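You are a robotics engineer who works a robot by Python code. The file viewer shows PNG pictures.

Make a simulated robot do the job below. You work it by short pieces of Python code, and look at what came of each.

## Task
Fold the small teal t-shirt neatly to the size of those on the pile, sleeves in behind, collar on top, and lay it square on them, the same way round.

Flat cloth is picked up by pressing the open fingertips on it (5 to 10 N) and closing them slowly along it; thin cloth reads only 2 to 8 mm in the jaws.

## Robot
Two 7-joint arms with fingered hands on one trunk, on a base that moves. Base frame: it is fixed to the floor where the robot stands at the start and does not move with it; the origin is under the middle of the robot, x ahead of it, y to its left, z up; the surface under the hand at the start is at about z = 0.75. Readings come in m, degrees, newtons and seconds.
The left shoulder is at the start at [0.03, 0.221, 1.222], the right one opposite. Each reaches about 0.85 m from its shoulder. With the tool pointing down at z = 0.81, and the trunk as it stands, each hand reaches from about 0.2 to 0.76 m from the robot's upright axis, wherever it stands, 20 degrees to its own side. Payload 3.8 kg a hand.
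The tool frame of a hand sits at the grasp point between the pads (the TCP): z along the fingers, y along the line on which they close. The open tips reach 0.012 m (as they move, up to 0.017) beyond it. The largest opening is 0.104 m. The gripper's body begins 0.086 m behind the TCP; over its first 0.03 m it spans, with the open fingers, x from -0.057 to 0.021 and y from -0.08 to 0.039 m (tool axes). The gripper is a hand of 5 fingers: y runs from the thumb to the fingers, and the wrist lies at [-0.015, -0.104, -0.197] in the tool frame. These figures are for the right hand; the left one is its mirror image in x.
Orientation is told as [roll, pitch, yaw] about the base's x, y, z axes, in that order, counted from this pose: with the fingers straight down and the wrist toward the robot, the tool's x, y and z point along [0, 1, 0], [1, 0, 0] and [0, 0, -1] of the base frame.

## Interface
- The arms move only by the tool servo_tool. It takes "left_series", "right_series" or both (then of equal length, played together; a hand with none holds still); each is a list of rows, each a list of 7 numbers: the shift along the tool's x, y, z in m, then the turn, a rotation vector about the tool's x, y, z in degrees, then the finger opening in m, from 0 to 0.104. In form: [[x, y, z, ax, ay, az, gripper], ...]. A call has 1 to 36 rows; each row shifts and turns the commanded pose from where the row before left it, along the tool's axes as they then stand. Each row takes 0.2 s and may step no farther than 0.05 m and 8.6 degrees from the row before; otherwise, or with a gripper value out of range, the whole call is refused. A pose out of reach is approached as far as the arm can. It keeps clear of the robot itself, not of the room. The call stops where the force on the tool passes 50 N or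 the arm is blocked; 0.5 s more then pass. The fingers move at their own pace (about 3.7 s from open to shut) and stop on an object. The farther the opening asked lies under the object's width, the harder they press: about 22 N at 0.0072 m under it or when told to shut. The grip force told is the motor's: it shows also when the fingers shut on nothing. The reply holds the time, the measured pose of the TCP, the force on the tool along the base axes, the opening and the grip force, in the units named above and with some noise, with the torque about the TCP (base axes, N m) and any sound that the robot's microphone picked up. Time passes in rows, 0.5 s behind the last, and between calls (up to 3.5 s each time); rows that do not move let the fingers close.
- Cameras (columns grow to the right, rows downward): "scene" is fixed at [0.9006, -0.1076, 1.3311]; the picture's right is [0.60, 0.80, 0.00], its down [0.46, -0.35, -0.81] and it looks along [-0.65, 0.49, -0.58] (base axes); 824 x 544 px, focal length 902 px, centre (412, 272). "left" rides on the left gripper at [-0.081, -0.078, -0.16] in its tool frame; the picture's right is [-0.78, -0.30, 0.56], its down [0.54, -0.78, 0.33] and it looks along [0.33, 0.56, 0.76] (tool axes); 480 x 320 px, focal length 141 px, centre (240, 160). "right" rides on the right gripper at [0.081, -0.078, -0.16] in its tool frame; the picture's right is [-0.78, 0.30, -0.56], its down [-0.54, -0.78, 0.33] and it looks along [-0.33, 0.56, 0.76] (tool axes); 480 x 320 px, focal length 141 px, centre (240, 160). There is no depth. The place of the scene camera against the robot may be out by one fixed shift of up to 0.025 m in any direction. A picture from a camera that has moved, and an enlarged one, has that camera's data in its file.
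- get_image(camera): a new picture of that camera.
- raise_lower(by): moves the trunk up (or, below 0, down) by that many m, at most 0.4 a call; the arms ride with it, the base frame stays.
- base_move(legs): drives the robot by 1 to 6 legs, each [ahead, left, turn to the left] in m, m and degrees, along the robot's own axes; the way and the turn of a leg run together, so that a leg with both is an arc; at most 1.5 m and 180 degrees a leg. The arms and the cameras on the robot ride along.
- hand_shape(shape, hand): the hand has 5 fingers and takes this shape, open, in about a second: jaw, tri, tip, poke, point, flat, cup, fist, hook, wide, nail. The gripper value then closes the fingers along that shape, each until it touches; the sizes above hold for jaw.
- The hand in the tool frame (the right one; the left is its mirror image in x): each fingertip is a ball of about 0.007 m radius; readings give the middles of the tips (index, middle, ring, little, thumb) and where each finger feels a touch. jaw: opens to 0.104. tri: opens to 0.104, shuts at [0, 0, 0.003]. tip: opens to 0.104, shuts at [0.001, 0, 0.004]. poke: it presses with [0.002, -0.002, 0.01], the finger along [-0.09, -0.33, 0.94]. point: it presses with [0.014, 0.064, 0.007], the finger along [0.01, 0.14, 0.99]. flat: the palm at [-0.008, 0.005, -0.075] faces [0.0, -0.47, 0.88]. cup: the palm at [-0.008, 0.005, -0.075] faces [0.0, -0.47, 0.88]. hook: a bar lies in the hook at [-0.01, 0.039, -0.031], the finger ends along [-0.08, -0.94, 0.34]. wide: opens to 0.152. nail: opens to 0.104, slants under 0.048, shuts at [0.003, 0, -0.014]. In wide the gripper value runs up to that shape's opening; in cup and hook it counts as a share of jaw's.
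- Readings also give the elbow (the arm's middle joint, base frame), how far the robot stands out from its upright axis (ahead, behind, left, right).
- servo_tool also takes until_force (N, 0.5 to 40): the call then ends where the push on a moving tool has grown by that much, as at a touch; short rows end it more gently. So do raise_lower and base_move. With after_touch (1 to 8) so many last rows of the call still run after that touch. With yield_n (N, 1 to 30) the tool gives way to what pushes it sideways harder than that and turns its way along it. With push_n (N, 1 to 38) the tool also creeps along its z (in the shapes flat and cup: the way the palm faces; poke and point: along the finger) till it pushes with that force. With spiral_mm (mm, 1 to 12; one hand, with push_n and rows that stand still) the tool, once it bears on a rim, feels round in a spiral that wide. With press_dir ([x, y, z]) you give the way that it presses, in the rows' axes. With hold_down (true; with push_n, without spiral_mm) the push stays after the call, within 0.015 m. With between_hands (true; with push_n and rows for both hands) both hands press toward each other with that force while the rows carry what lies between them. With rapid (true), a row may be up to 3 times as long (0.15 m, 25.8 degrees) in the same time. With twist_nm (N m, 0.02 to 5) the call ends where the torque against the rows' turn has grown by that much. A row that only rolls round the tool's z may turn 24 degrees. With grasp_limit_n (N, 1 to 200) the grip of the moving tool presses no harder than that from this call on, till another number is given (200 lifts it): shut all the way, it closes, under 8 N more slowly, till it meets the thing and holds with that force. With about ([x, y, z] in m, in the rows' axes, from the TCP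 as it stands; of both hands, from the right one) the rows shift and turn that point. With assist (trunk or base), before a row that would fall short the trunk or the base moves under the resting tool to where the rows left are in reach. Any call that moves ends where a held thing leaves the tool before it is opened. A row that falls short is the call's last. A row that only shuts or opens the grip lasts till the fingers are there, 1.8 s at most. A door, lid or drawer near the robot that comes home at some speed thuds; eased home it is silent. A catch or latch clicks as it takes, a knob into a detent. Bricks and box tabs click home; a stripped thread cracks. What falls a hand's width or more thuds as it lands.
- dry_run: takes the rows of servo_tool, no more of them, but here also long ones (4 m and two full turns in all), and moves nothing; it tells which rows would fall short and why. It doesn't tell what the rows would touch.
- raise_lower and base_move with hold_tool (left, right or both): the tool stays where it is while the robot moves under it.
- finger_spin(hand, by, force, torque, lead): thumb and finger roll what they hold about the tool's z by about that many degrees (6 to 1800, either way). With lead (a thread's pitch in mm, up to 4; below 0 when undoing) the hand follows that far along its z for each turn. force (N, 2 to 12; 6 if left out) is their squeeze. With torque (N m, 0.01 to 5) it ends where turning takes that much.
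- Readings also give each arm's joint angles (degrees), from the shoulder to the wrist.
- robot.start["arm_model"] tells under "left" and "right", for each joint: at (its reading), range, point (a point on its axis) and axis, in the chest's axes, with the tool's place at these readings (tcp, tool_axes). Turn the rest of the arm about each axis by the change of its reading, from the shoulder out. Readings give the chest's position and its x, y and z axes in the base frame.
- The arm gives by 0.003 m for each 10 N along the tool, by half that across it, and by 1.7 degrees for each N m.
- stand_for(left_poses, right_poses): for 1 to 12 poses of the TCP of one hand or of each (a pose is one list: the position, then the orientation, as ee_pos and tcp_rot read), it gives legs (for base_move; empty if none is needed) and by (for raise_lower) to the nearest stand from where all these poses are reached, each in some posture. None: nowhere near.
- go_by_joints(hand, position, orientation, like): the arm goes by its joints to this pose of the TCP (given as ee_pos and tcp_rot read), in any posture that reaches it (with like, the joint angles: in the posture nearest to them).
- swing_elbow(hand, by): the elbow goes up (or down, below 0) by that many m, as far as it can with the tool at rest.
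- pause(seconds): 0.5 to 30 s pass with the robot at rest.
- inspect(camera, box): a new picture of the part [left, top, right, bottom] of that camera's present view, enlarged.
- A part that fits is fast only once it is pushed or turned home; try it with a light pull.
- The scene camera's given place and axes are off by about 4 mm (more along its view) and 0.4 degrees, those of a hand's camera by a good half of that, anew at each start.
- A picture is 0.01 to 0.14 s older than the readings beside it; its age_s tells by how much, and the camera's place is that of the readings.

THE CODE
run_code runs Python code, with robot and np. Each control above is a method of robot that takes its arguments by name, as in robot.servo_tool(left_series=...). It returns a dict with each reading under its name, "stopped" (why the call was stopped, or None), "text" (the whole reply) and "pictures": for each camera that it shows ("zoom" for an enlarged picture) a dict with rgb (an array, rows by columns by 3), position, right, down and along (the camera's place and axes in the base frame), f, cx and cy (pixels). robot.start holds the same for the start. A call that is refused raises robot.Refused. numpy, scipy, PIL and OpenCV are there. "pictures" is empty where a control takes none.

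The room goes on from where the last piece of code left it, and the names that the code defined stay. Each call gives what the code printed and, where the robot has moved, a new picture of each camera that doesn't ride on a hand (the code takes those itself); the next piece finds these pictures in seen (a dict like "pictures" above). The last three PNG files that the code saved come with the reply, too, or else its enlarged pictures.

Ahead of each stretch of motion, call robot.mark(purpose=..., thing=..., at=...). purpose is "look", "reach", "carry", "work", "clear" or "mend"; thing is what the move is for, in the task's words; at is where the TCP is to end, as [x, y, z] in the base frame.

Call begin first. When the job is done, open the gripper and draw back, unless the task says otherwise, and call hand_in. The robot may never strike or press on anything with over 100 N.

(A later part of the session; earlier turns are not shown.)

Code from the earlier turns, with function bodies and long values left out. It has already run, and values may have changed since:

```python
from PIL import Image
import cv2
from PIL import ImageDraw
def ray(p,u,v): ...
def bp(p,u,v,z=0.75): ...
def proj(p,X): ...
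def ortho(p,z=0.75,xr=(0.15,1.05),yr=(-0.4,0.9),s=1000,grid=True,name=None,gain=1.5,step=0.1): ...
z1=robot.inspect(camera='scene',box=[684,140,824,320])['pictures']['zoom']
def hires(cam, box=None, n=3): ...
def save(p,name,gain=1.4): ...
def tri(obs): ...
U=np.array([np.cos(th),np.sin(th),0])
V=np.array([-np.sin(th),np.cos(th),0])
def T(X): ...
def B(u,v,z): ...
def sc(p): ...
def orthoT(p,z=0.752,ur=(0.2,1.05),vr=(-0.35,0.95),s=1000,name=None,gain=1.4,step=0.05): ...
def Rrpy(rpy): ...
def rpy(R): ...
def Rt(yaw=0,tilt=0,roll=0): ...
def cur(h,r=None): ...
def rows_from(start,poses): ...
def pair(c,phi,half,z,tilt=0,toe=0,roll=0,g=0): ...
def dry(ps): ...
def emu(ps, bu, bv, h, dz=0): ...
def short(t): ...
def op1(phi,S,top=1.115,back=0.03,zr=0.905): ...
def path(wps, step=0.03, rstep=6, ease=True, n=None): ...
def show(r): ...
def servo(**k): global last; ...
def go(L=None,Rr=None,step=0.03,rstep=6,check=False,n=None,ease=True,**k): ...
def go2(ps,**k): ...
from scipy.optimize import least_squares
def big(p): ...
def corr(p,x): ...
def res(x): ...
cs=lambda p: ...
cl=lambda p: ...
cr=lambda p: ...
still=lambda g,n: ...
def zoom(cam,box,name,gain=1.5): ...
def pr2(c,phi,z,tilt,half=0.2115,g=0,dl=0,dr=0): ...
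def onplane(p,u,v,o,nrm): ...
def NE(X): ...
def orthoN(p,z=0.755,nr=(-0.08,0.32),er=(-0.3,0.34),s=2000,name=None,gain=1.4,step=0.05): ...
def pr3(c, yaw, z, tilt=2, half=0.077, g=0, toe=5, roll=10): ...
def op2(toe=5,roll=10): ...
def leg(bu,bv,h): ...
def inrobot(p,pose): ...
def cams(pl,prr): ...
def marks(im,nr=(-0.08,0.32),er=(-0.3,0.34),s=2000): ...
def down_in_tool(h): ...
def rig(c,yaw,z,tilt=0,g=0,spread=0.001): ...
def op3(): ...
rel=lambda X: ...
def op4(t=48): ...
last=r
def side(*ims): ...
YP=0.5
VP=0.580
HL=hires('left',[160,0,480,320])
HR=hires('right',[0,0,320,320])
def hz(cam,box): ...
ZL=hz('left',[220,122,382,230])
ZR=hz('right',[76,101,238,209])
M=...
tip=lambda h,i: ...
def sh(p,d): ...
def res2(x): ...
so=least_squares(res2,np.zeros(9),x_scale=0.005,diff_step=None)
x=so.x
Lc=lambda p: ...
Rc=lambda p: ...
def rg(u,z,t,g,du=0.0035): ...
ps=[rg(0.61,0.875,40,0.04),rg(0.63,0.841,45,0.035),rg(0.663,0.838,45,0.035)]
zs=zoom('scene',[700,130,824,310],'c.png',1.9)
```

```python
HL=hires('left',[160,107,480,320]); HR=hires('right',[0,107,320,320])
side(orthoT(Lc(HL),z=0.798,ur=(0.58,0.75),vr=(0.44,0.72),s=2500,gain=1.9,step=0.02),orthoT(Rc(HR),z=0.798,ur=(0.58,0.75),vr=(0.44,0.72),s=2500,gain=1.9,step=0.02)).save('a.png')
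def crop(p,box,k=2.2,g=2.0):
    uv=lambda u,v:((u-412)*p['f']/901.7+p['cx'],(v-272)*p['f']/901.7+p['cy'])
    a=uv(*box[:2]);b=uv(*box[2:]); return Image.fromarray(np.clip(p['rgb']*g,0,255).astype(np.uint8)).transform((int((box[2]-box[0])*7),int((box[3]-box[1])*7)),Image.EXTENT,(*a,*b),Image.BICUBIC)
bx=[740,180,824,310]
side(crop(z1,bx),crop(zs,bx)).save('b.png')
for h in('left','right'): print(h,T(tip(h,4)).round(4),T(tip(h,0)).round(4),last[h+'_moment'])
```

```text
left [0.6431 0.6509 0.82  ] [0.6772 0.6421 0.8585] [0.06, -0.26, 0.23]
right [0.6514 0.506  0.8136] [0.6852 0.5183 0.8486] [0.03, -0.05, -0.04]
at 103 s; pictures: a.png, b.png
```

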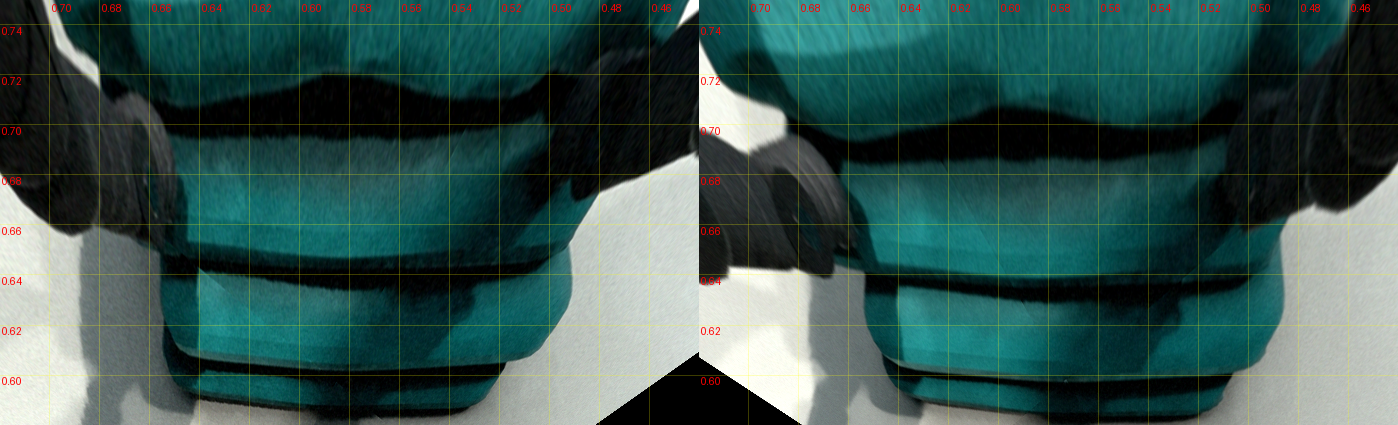

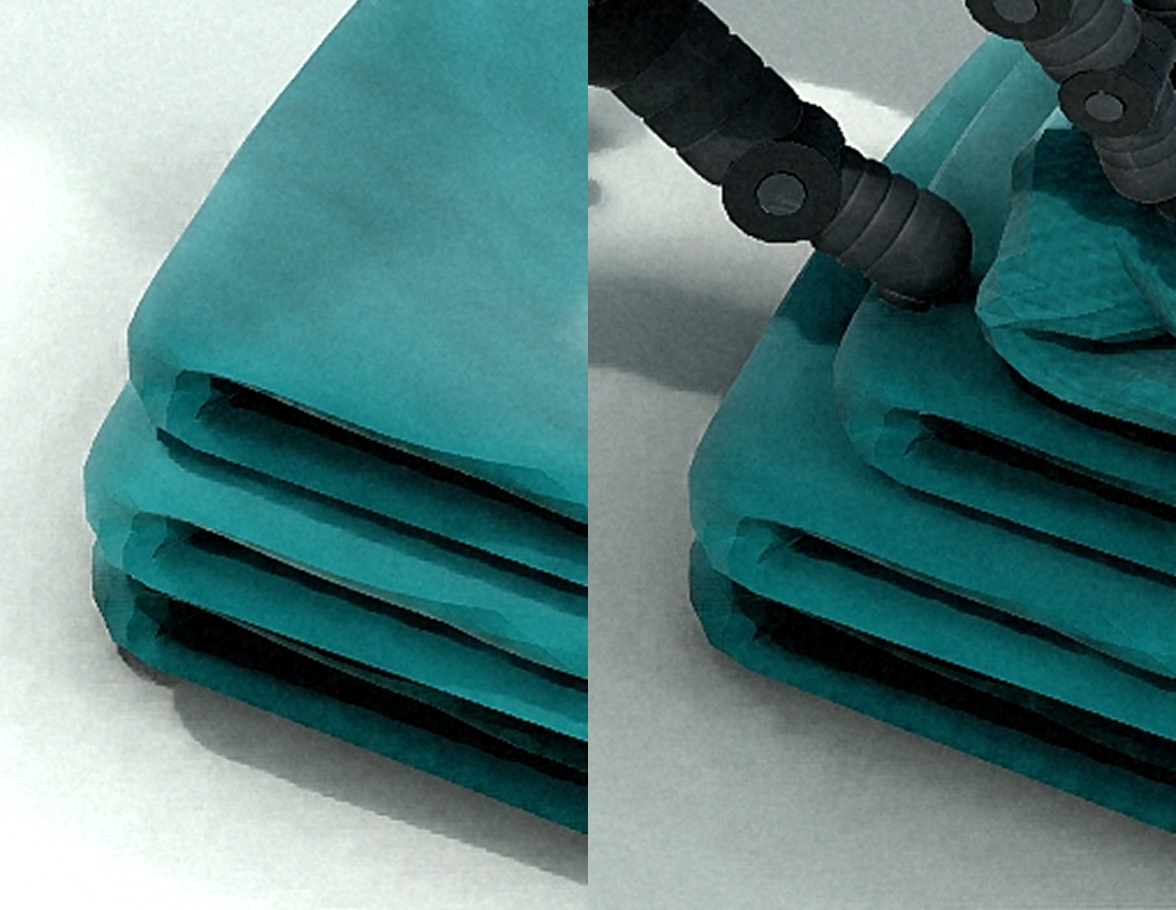

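```python
pl,Rl=cur('left')
robot.mark(purpose='mend',thing='top shirt of the pile',at=list(pl+0.016*U))
r=go([(pl+[0,0,0.005]+0.002*U,Rl,0.035),(pl+[0,0,0.005]+0.016*U,Rl,0.035)],None,n=4)
pl,Rl=cur('left')
dn=[*map(float,Rl.T@np.array([0,0,-0.0012])),0,0,0,0.035]
r=servo(left_series=[dn]*9,until_force=1.5)
zs=zoom('scene',[700,130,824,310],'c.png',1.9)
zoom('left',[200,90,410,230],'a.png',1.5);zoom('right',[70,90,280,230],'b.png',1.5)
```

```text
rows 4 every row is in reach
t 104.2 stopped None
left uvz [0.6755 0.6505 0.8472] rot [-5.6, -48.7, 10.8] F [-0.4, -1.0, -1.2] gap 0.0367 gf 0.0 q [2.7, 16.9, -11.6, 92.2, 21.6, -1.7, -1.7]
right uvz [0.6666 0.5088 0.8333] rot [2.8, -45.6, 25.9] F [-0.6, -0.1, 0.6] gap 0.037 gf 0.2 q [40.9, 18.5, -78.5, 81.4, -49.9, -53.3, 103.9]
t 105.9 stopped stopped in row 6 (left hand): the force on the tool changed by as much as was asked; the commanded pose now lies on the row's line, as far along as the tool got
left uvz [0.675  0.6507 0.843 ] rot [-5.5, -48.7, 10.7] F [-1.0, -1.7, -0.3] gap 0.0351 gf 0.1 q [2.8, 17.0, -11.9, 91.4, 21.7, -0.9, -1.6]
right uvz [0.6665 0.5085 0.833 ] rot [2.8, -45.6, 25.9] F [-0.1, -0.2, -0.5] gap 0.0357 gf 0.1 q [40.9, 18.5, -78.6, 81.4, -50.0, -53.3, 103.9]
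at 106 s; pictures: scene, c.png, a.png, b.png
```

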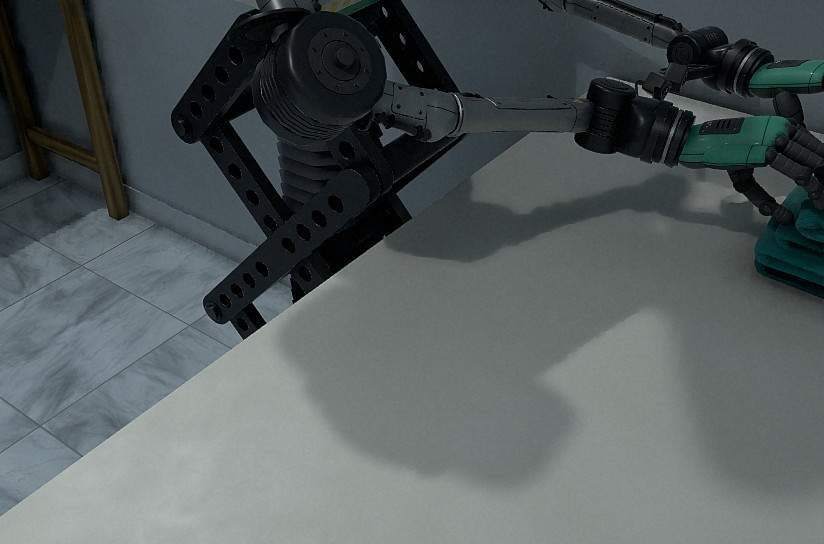

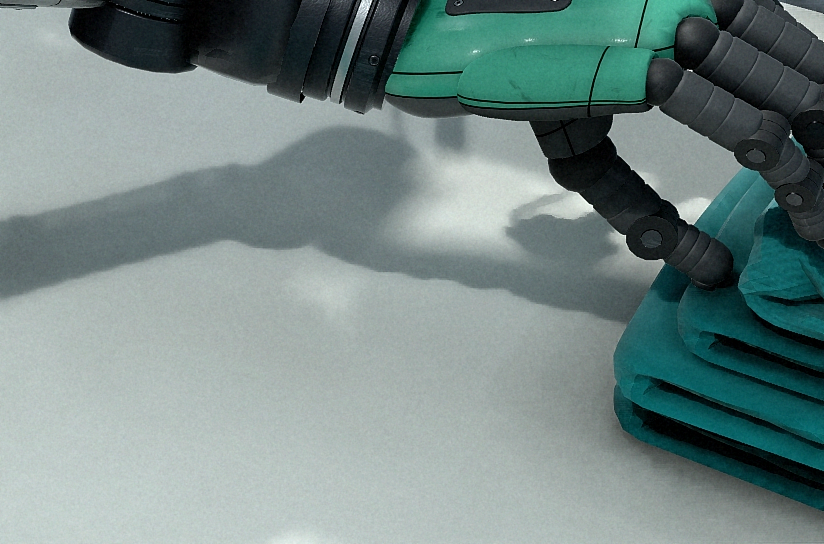

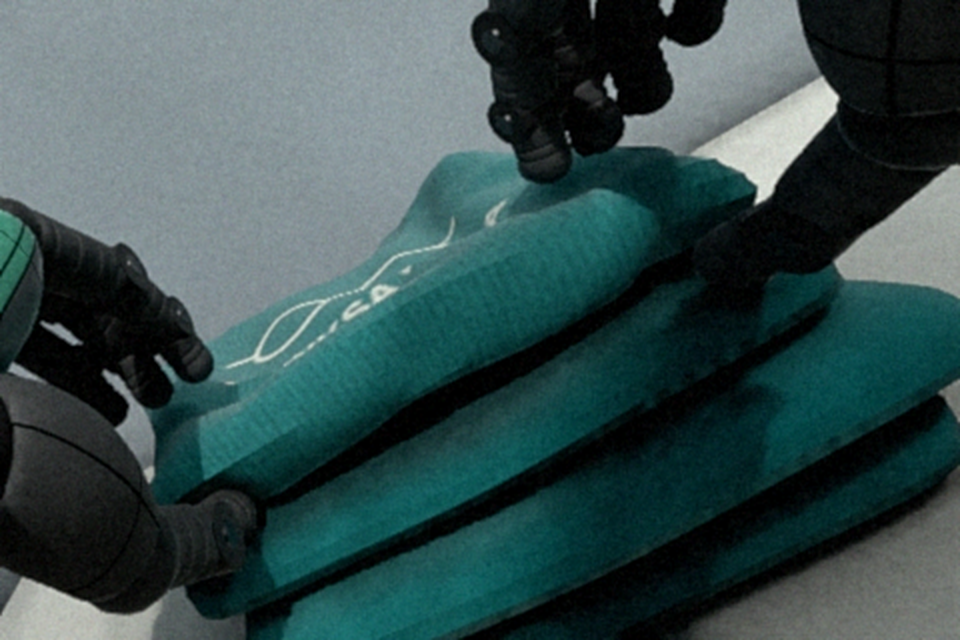

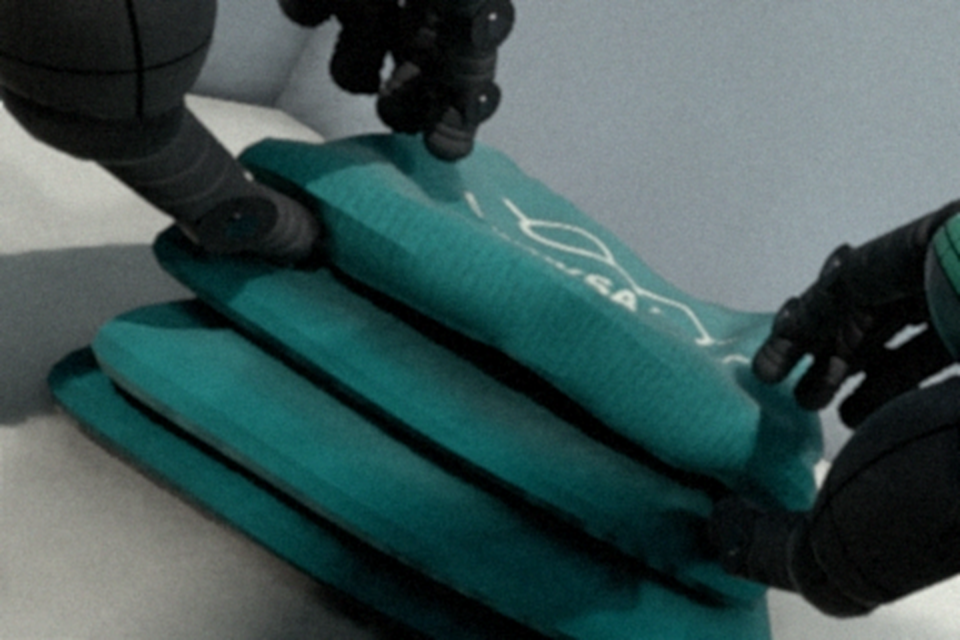

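```python
prr,Rr_=cur('right')
r=go(None,[(prr+[0,0,0.004]+0.001*U,Rr_,0.035),(prr+[0,0,0.004]+0.009*U,Rr_,0.035)],n=3)
prr,Rr_=cur('right')
dn=[*map(float,Rr_.T@np.array([0,0,-0.0012])),0,0,0,0.035]
r=servo(right_series=[dn]*8,until_force=1.5)
def shift_rows(h,ds,g): 
    R=cur(h)[1]; return [[*map(float,R.T@d),0,0,0,g] for d in ds]
if r['stopped']:
    ds=[np.array([0,0,-0.0010])]+[np.zeros(3)]*2
    r=servo(left_series=shift_rows('left',ds,0.035),right_series=shift_rows('right',ds,0.035))
    print(r.get('left_mean force'),r.get('right_mean force'))
zs=zoom('scene',[700,130,824,310],'c.png',1.9)
```

```text
rows 3 every row is in reach
t 108.1 stopped None
left uvz [0.6751 0.6504 0.8431] rot [-5.5, -48.7, 10.7] F [-0.7, -1.5, 0.4] gap 0.0359 gf 0.1 q [2.8, 16.9, -11.9, 91.5, 21.6, -1.0, -1.7]
right uvz [0.676  0.5097 0.8363] rot [2.8, -45.6, 25.9] F [-0.6, -0.1, -0.9] gap 0.0359 gf 0.0 q [41.6, 17.8, -77.8, 80.0, -49.5, -52.2, 103.7]
t 109.8 stopped stopped in row 5 (right hand): the force on the tool changed by as much as was asked; the commanded pose now lies on the row's line, as far along as the tool got
left uvz [0.6751 0.6504 0.8429] rot [-5.5, -48.7, 10.7] F [-0.9, -1.7, 0.3] gap 0.0376 gf 0.0 q [2.8, 16.9, -11.9, 91.4, 21.6, -0.9, -1.7]
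right uvz [0.6756 0.5105 0.833 ] rot [2.8, -45.6, 25.9] F [-0.5, 0.3, -0.4] gap 0.0363 gf 0.0 q [41.4, 17.4, -77.9, 79.2, -50.1, -52.0, 104.2]
t 111.6 stopped None
left uvz [0.6751 0.6514 0.8425] rot [-5.6, -48.7, 10.8] F [-1.1, -1.6, -0.3] gap 0.0359 gf 0.0 q [2.8, 17.2, -12.0, 91.3, 21.8, -0.7, -1.5]
right uvz [0.6754 0.5101 0.8326] rot [2.8, -45.6, 25.9] F [0.0, 0.5, 0.4] gap 0.0365 gf 0.0 q [41.3, 17.4, -77.8, 79.2, -50.2, -52.0, 104.3]
[-0.61, -1.77, -0.53] [-0.5, 0.05, 0.65]
at 112 s; pictures: scene, c.png
```

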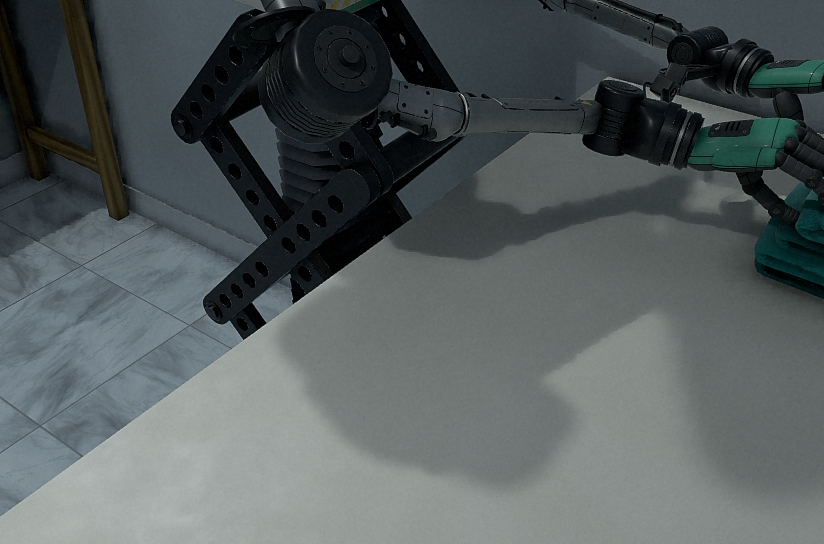

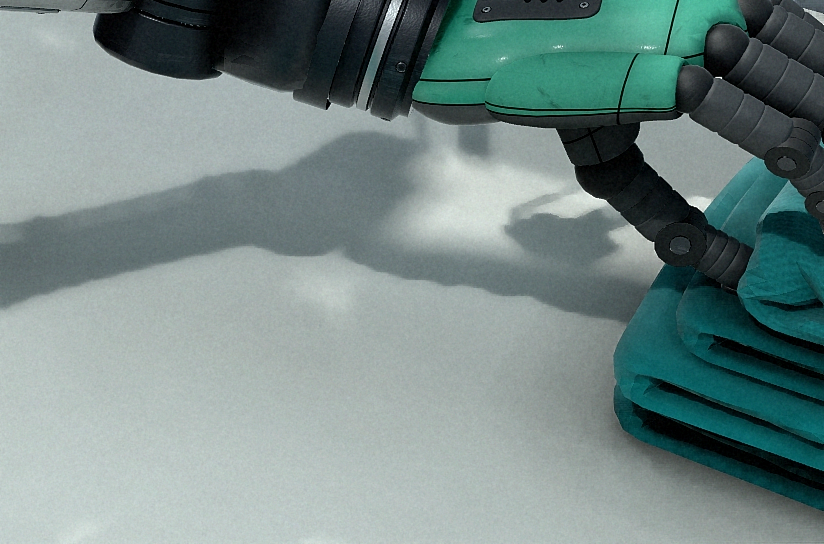

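```python
robot.mark(purpose='mend',thing='top shirt of the pile',at=list(cur('left')[0]-0.022*U))
dr_=[-0.0015*U]+[-0.003*U-0.0003*V]*6+[-0.0025*U]
r=servo(left_series=shift_rows('left',[np.array([0,0,-0.0024])]+dr_,0.035),right_series=shift_rows('right',[np.array([0,0,-0.0018])]+dr_,0.035))
zs=zoom('scene',[700,130,824,310],'c.png',1.9)
side(crop(z1,bx),crop(zs,bx)).save('c.png')
zoom('left',[200,90,410,230],'a.png',1.5);zoom('right',[70,90,280,230],'b.png',1.5)
```

```text
t 113.9 stopped None
left uvz [0.6531 0.6494 0.8393] rot [-5.4, -48.7, 10.7] F [-0.5, -1.4, -1.2] gap 0.037 gf 0.1 q [-1.6, 16.8, -10.8, 95.1, 21.1, -0.5, -2.1]
right uvz [0.6541 0.5088 0.8302] rot [2.8, -45.6, 25.9] F [-0.3, -0.2, -0.5] gap 0.0376 gf 0.0 q [39.0, 19.2, -78.2, 83.3, -51.2, -54.2, 103.3]
at 114 s; pictures: scene, c.png, a.png, b.png
```

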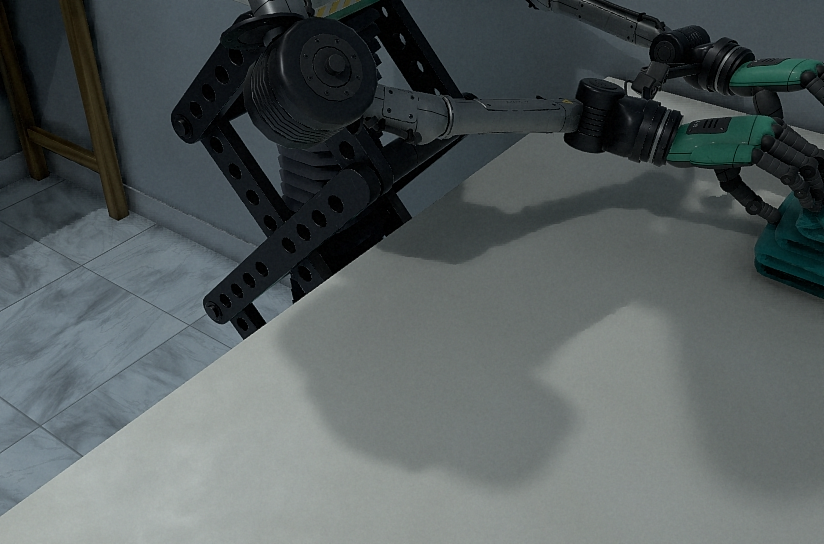

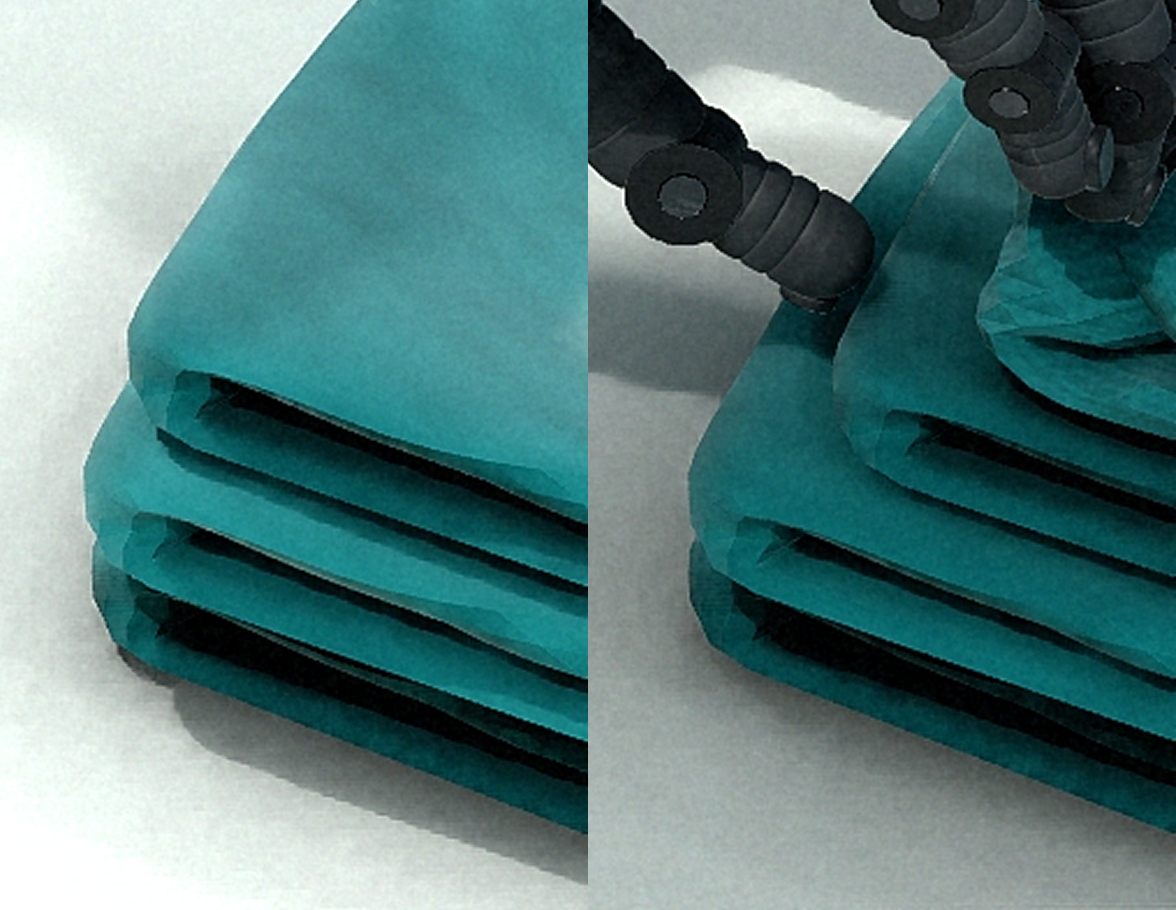

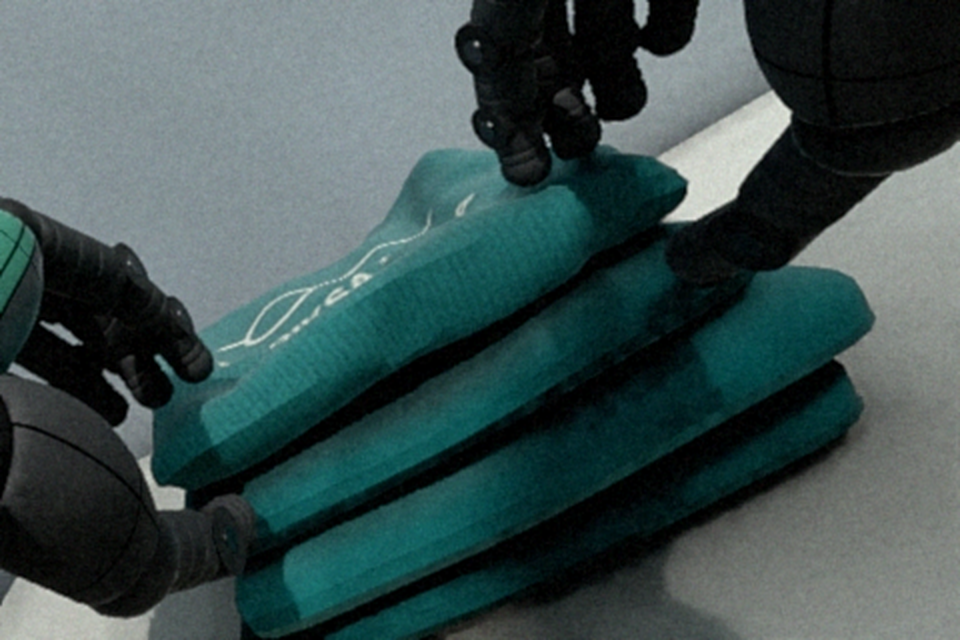

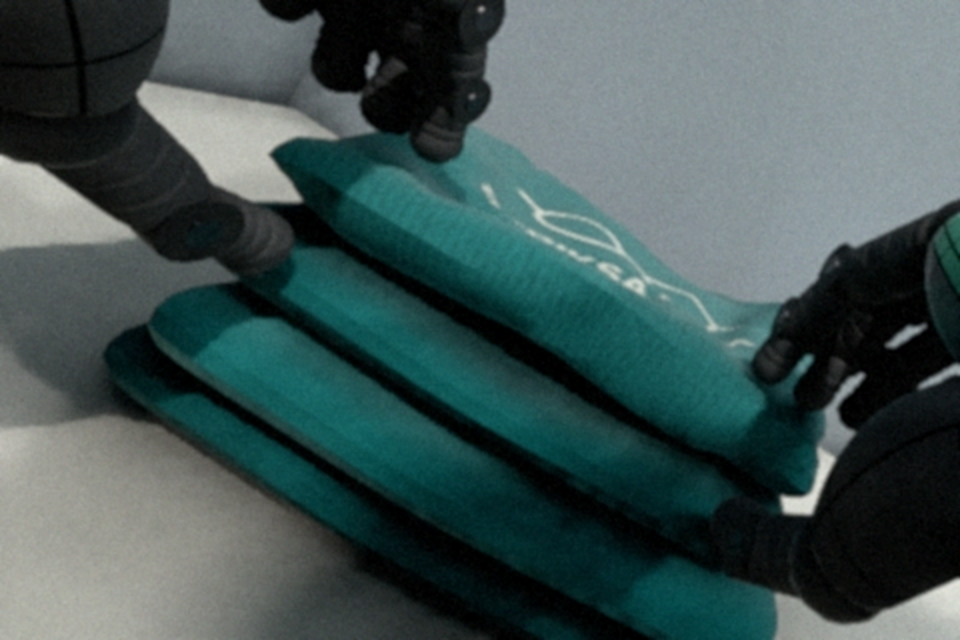

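```python
gB=0.05; tho=np.array([0,-0.032,0.0025])
RL,RR=cur('left')[1],cur('right')[1]
tp=lambda R,u,v,z,g=gB:(B(u,v,z)-R@tho,R,g)
print(T(tip('left',4)),T(tip('right',4)))
Lw=[tp(RL,0.628,0.675,0.816),tp(RL,0.64,0.703,0.811),tp(RL,0.682,0.703,0.8065)]
Rw=[tp(RR,0.626,0.485,0.809),tp(RR,0.638,0.462,0.803),tp(RR,0.678,0.462,0.7985)]
robot.mark(purpose='mend',thing='top shirt of the pile',at=list(Lw[-1][0]))
r=go(Lw,Rw,step=0.014); print(r['stands out'],T(r['left_elbow']),T(tip('left',4)),T(tip('right',4)))
zs=zoom('scene',[700,130,824,310],'c.png',1.9)
zoom('left',[200,70,440,230],'a.png',1.5);zoom('right',[40,70,280,230],'b.png',1.5)
```

```text
[0.63806965 0.65011428 0.81817435] [0.6386522  0.50633287 0.80924926]
rows 10 every row is in reach
t 116.5 stopped None
left uvz [0.7013 0.7017 0.8322] rot [-5.6, -48.7, 10.7] F [-0.6, -1.3, -1.5] gap 0.0498 gf 0.0 q [10.0, 26.7, -17.5, 81.7, 26.0, 5.2, 5.2]
right uvz [0.6988 0.4644 0.823 ] rot [2.8, -45.6, 25.9] F [-0.6, -0.2, -0.6] gap 0.0485 gf 0.0 q [41.5, 22.2, -76.2, 77.9, -52.2, -46.7, 108.7]
[0.65, 0.36, 0.42, 0.38] [0.17276593 0.7974642  0.961     ] [0.68227784 0.70331874 0.80560042] [0.6783492  0.46050202 0.79737686]
at 116 s; pictures: scene, c.png, a.png, b.png
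```

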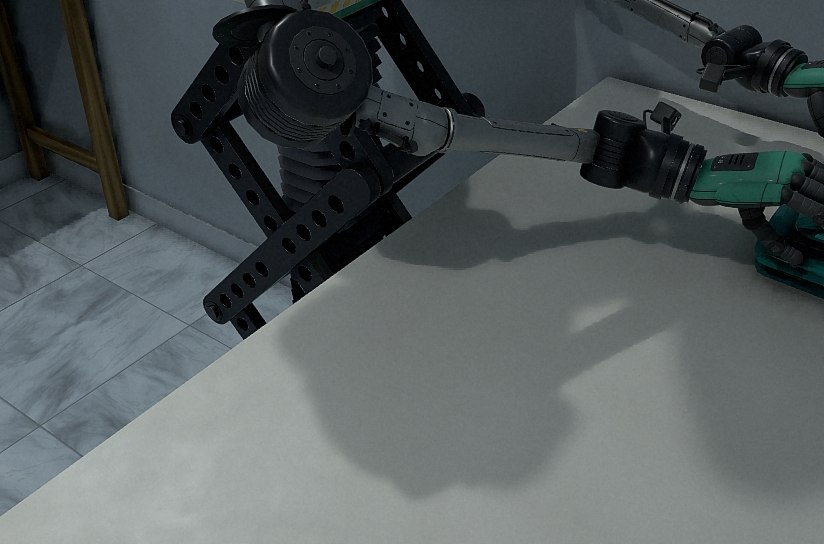

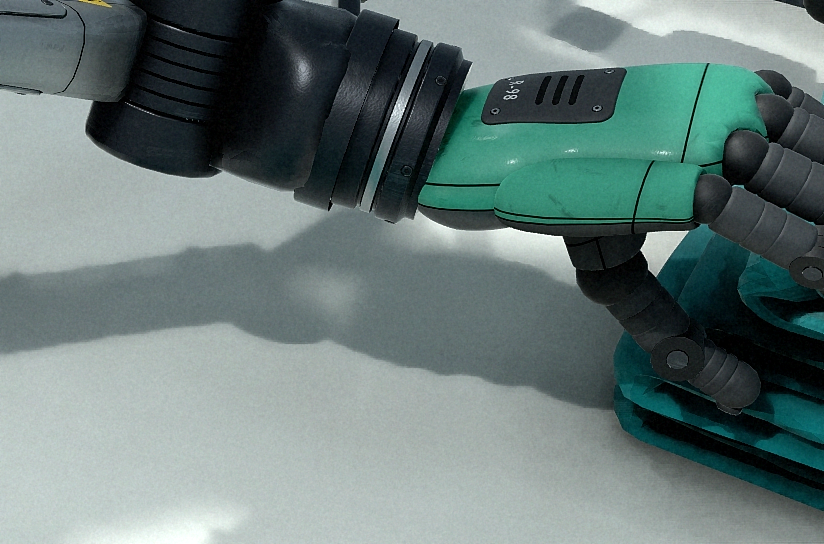

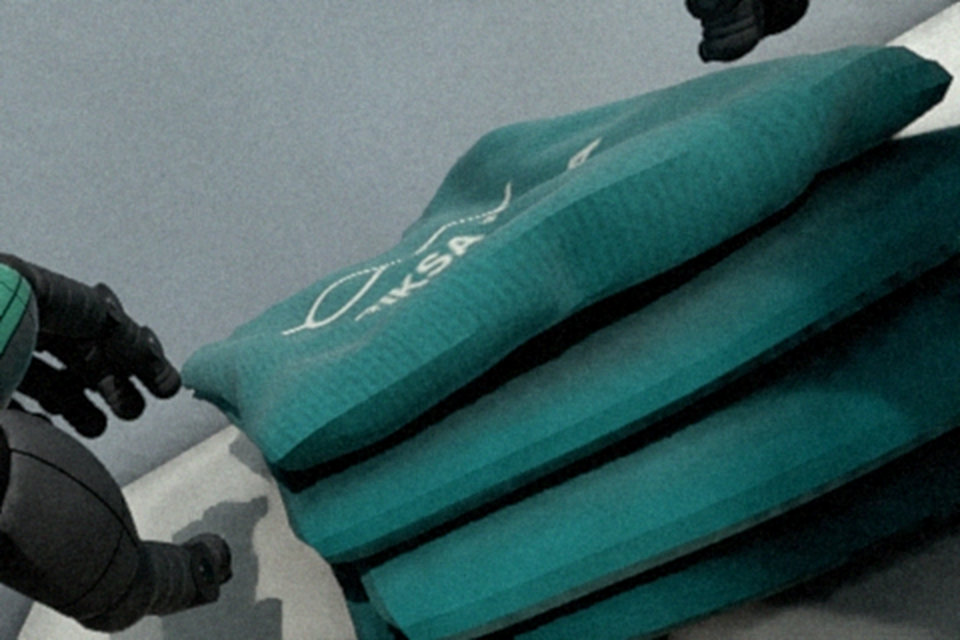

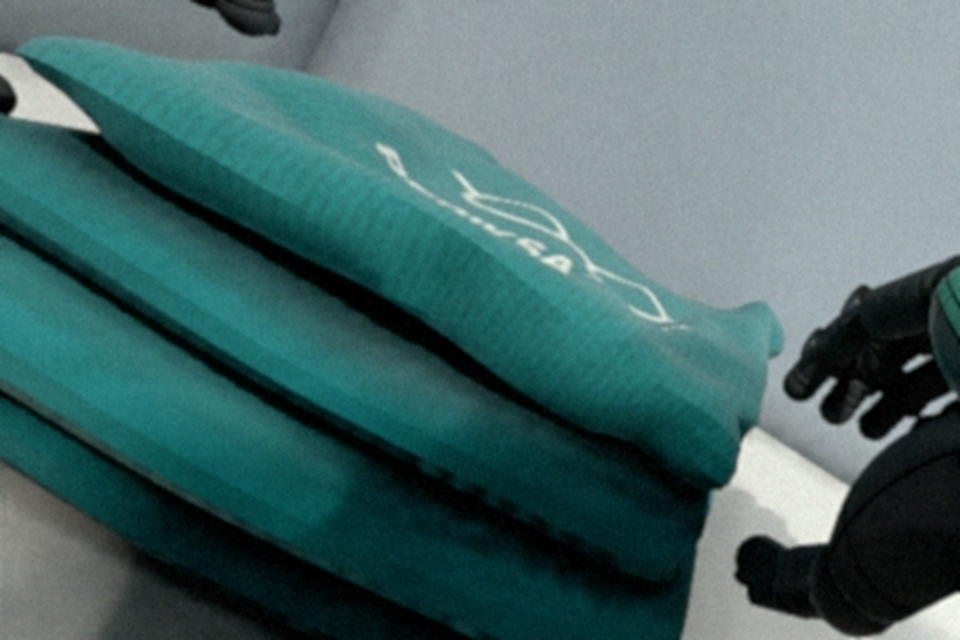

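```python
HL=hires('left',[160,107,480,320]); HR=hires('right',[0,107,320,320])
def mk(im,h,ur,vr,s):
    d=ImageDraw.Draw(im); q=T(tip(h,4)); x_=(vr[1]-q[1])*s; y_=(ur[1]-q[0])*s; rr=0.007*s; d.ellipse([x_-rr,y_-rr,x_+rr,y_+rr],outline=(255,0,0)); return im
a=mk(orthoT(cl(HL),z=0.804,ur=(0.6,0.8),vr=(0.6,0.75),s=4000,gain=1.9,step=0.01),'left',(0.6,0.8),(0.6,0.75),4000)
b=mk(orthoT(cr(HR),z=0.796,ur=(0.6,0.8),vr=(0.42,0.57),s=4000,gain=1.9,step=0.01),'right',(0.6,0.8),(0.42,0.57),4000)
side(a,b).save('a.png')
```

```text
at 116 s; pictures: a.png
```

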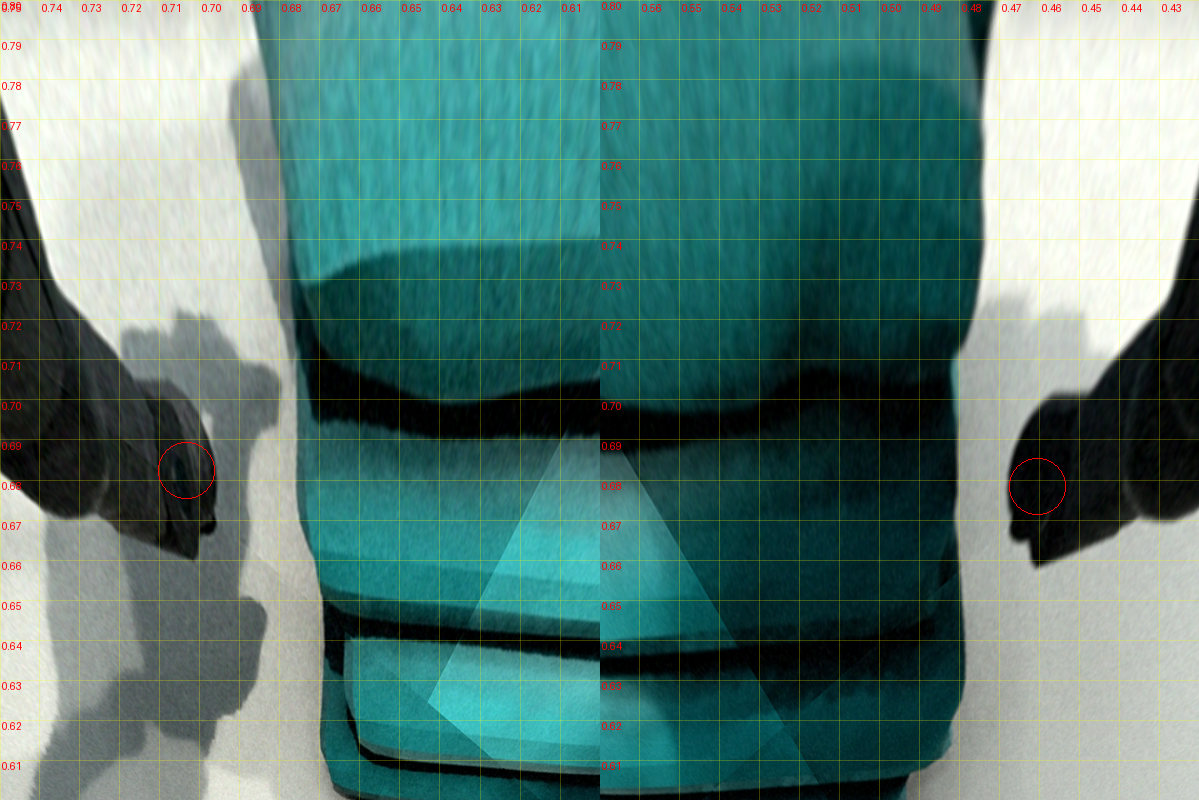

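```python
Ld=[-0.006*V]*3+[-0.0015*V]*7; Rd=[0.0033*V]*3+[0.0012*V]*7
r=servo(left_series=shift_rows('left',Ld,gB),right_series=shift_rows('right',Rd,gB),until_force=2.5)
print(T(tip('left',4)),T(tip('right',4)),T(r['left_contact_force']),T(r['right_contact_force']))
zs=zoom('scene',[700,130,824,310],'c.png',1.9); side(crop(z1,bx),crop(zs,bx)).save('c.png')
zoom('left',[200,70,440,230],'a.png',1.5);zoom('right',[40,70,280,230],'b.png',1.5)
```

```text
t 118.6 stopped stopped in row 7 (left hand): the force on the tool changed by as much as was asked; the commanded pose now lies on the row's line, as far along as the tool got
left uvz [0.7014 0.6806 0.8315] rot [-5.4, -48.7, 10.6] F [-0.7, 0.6, -1.1] gap 0.0504 gf 0.0 q [9.5, 22.8, -16.3, 82.5, 24.3, 3.7, 2.9]
right uvz [0.6985 0.4766 0.8231] rot [2.7, -45.6, 26.1] F [-0.5, -2.3, 0.0] gap 0.0496 gf 0.0 q [41.6, 20.2, -76.0, 76.6, -52.2, -47.0, 107.9]
[0.68248836 0.68302298 0.80393013] [0.67907323 0.4723264  0.79655238] [-0.50346368  0.77234987 -1.1       ] [-1.12543608 -2.06721882  0.        ]
at 119 s; pictures: scene, c.png, a.png, b.png
```

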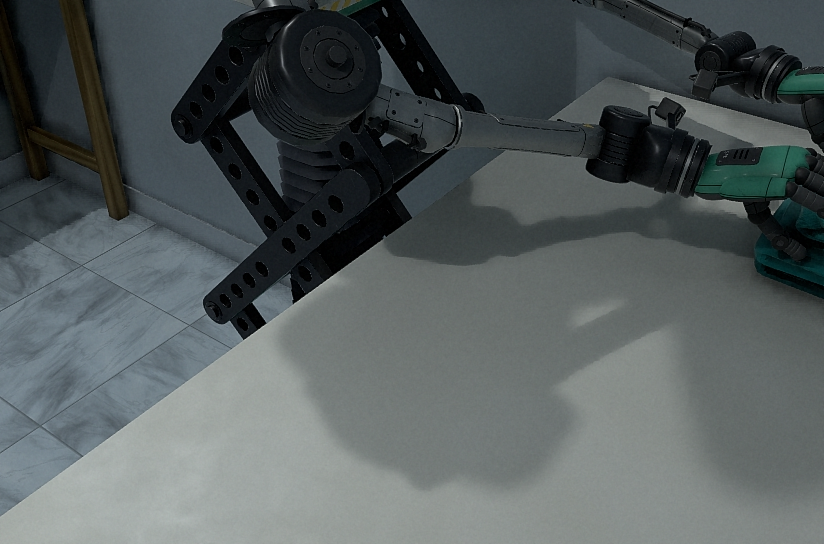

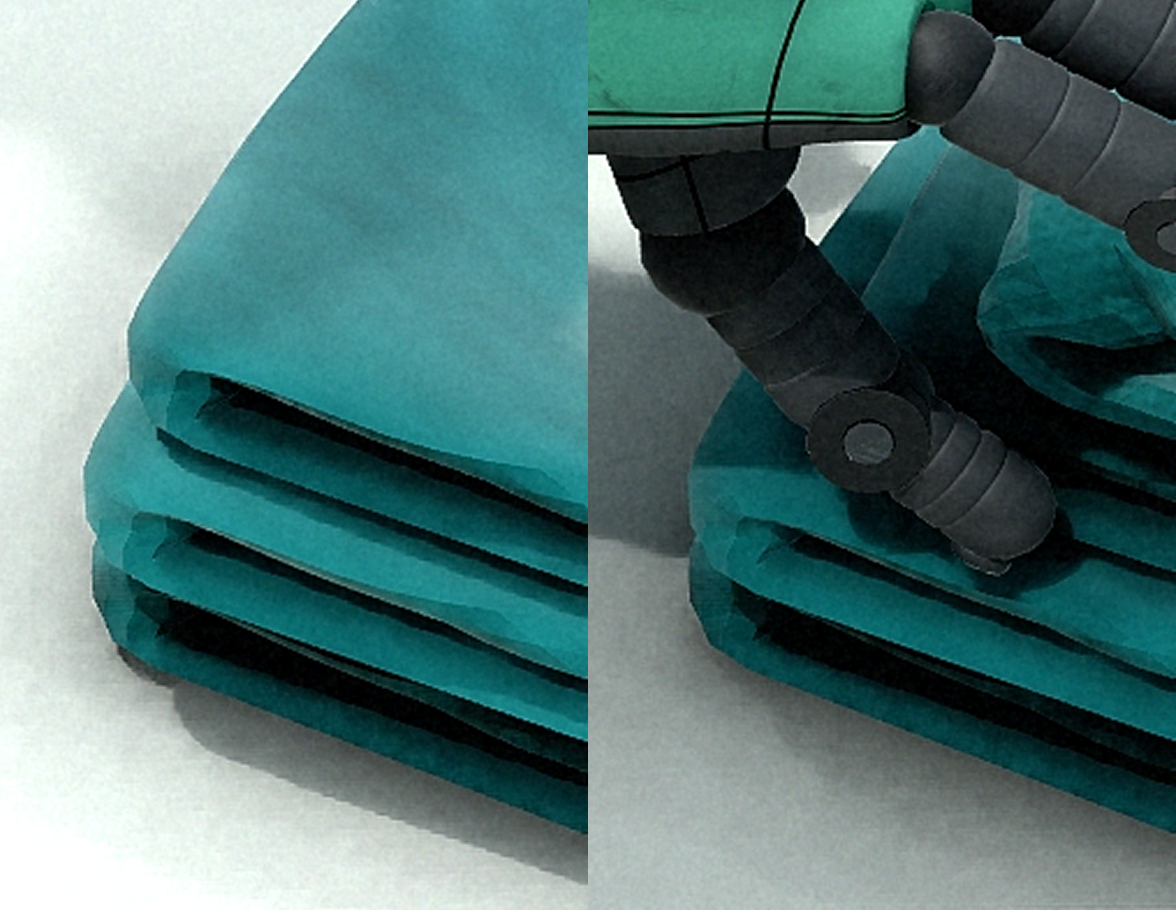

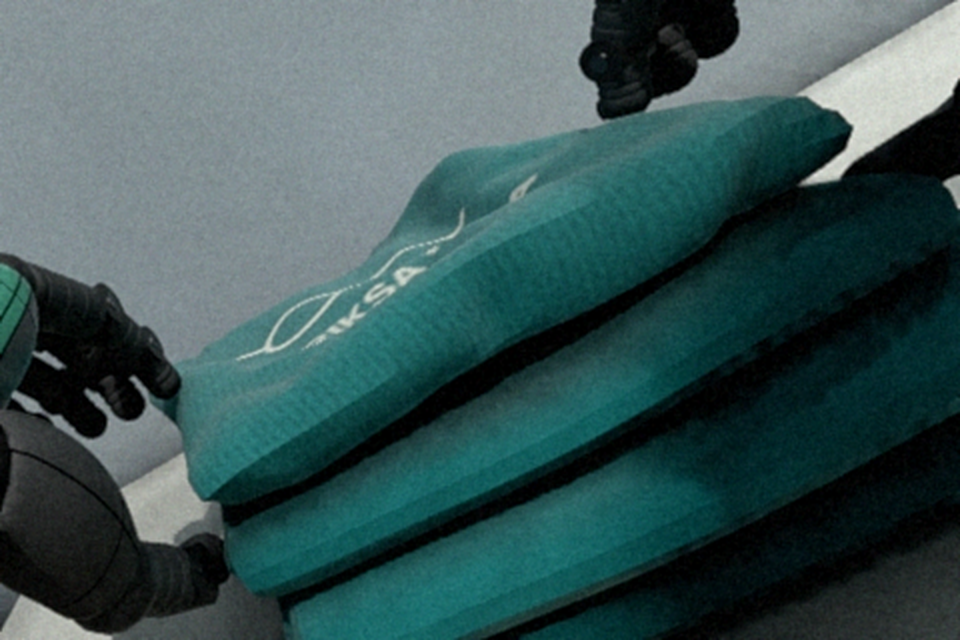

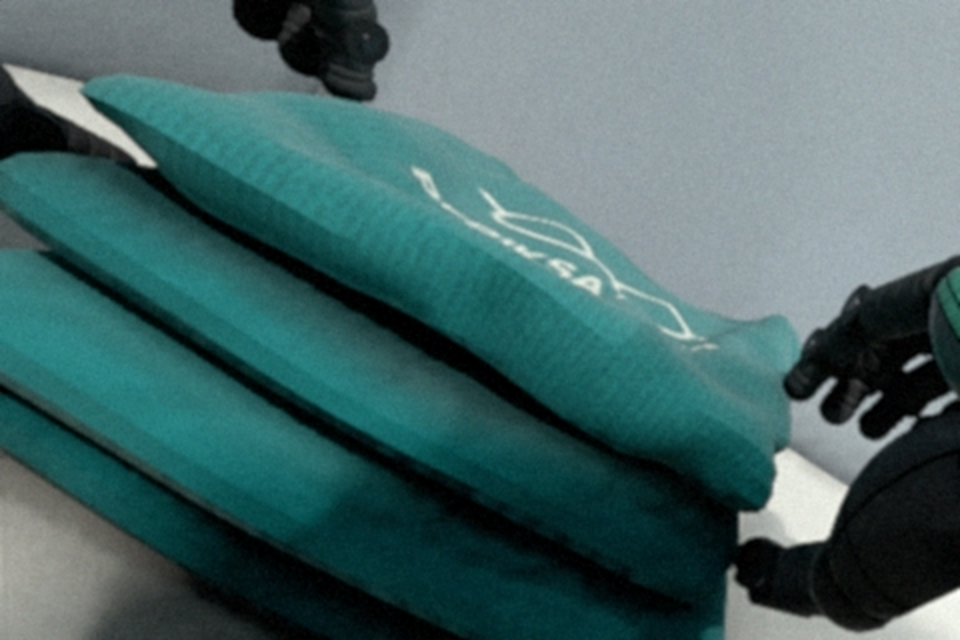

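```python
up=np.array([0,0,0.0015])
pull=[-0.002*U]+[-0.0035*U-0.0004*V]*5+[-0.002*U]
r=servo(left_series=shift_rows('left',[-0.001*V+up,-0.0012*V]+pull,gB),right_series=shift_rows('right',[0.001*V+up,0.0012*V]+pull,gB))
print(T(tip('left',4)),T(tip('right',4)),T(r['left_contact_force']),T(r['right_contact_force']))
zs=zoom('scene',[700,130,824,310],'c.png',1.9); side(crop(z1,bx),crop(zs,bx)).save('c.png')
zoom('left',[200,70,440,230],'a.png',1.5);zoom('right',[40,70,280,230],'b.png',1.5)
```

```text
t 120.9 stopped None
left uvz [0.6799 0.6762 0.8335] rot [-5.4, -48.7, 10.5] F [-1.1, 0.0, -2.4] gap 0.0502 gf 0.0 q [4.5, 22.1, -13.8, 87.9, 23.5, 2.5, 1.7]
right uvz [0.6767 0.4771 0.8238] rot [2.7, -45.6, 26.1] F [0.6, -1.1, -0.9] gap 0.0491 gf 0.1 q [39.3, 22.2, -76.1, 81.6, -52.4, -49.5, 106.2]
[0.66059587 0.67694748 0.80745027] [0.65645492 0.47430627 0.7987171 ] [-1.05578582  0.30873338 -2.4       ] [ 0.2671498  -1.22418585 -0.9       ]
at 121 s; pictures: scene, c.png, a.png, b.png
```

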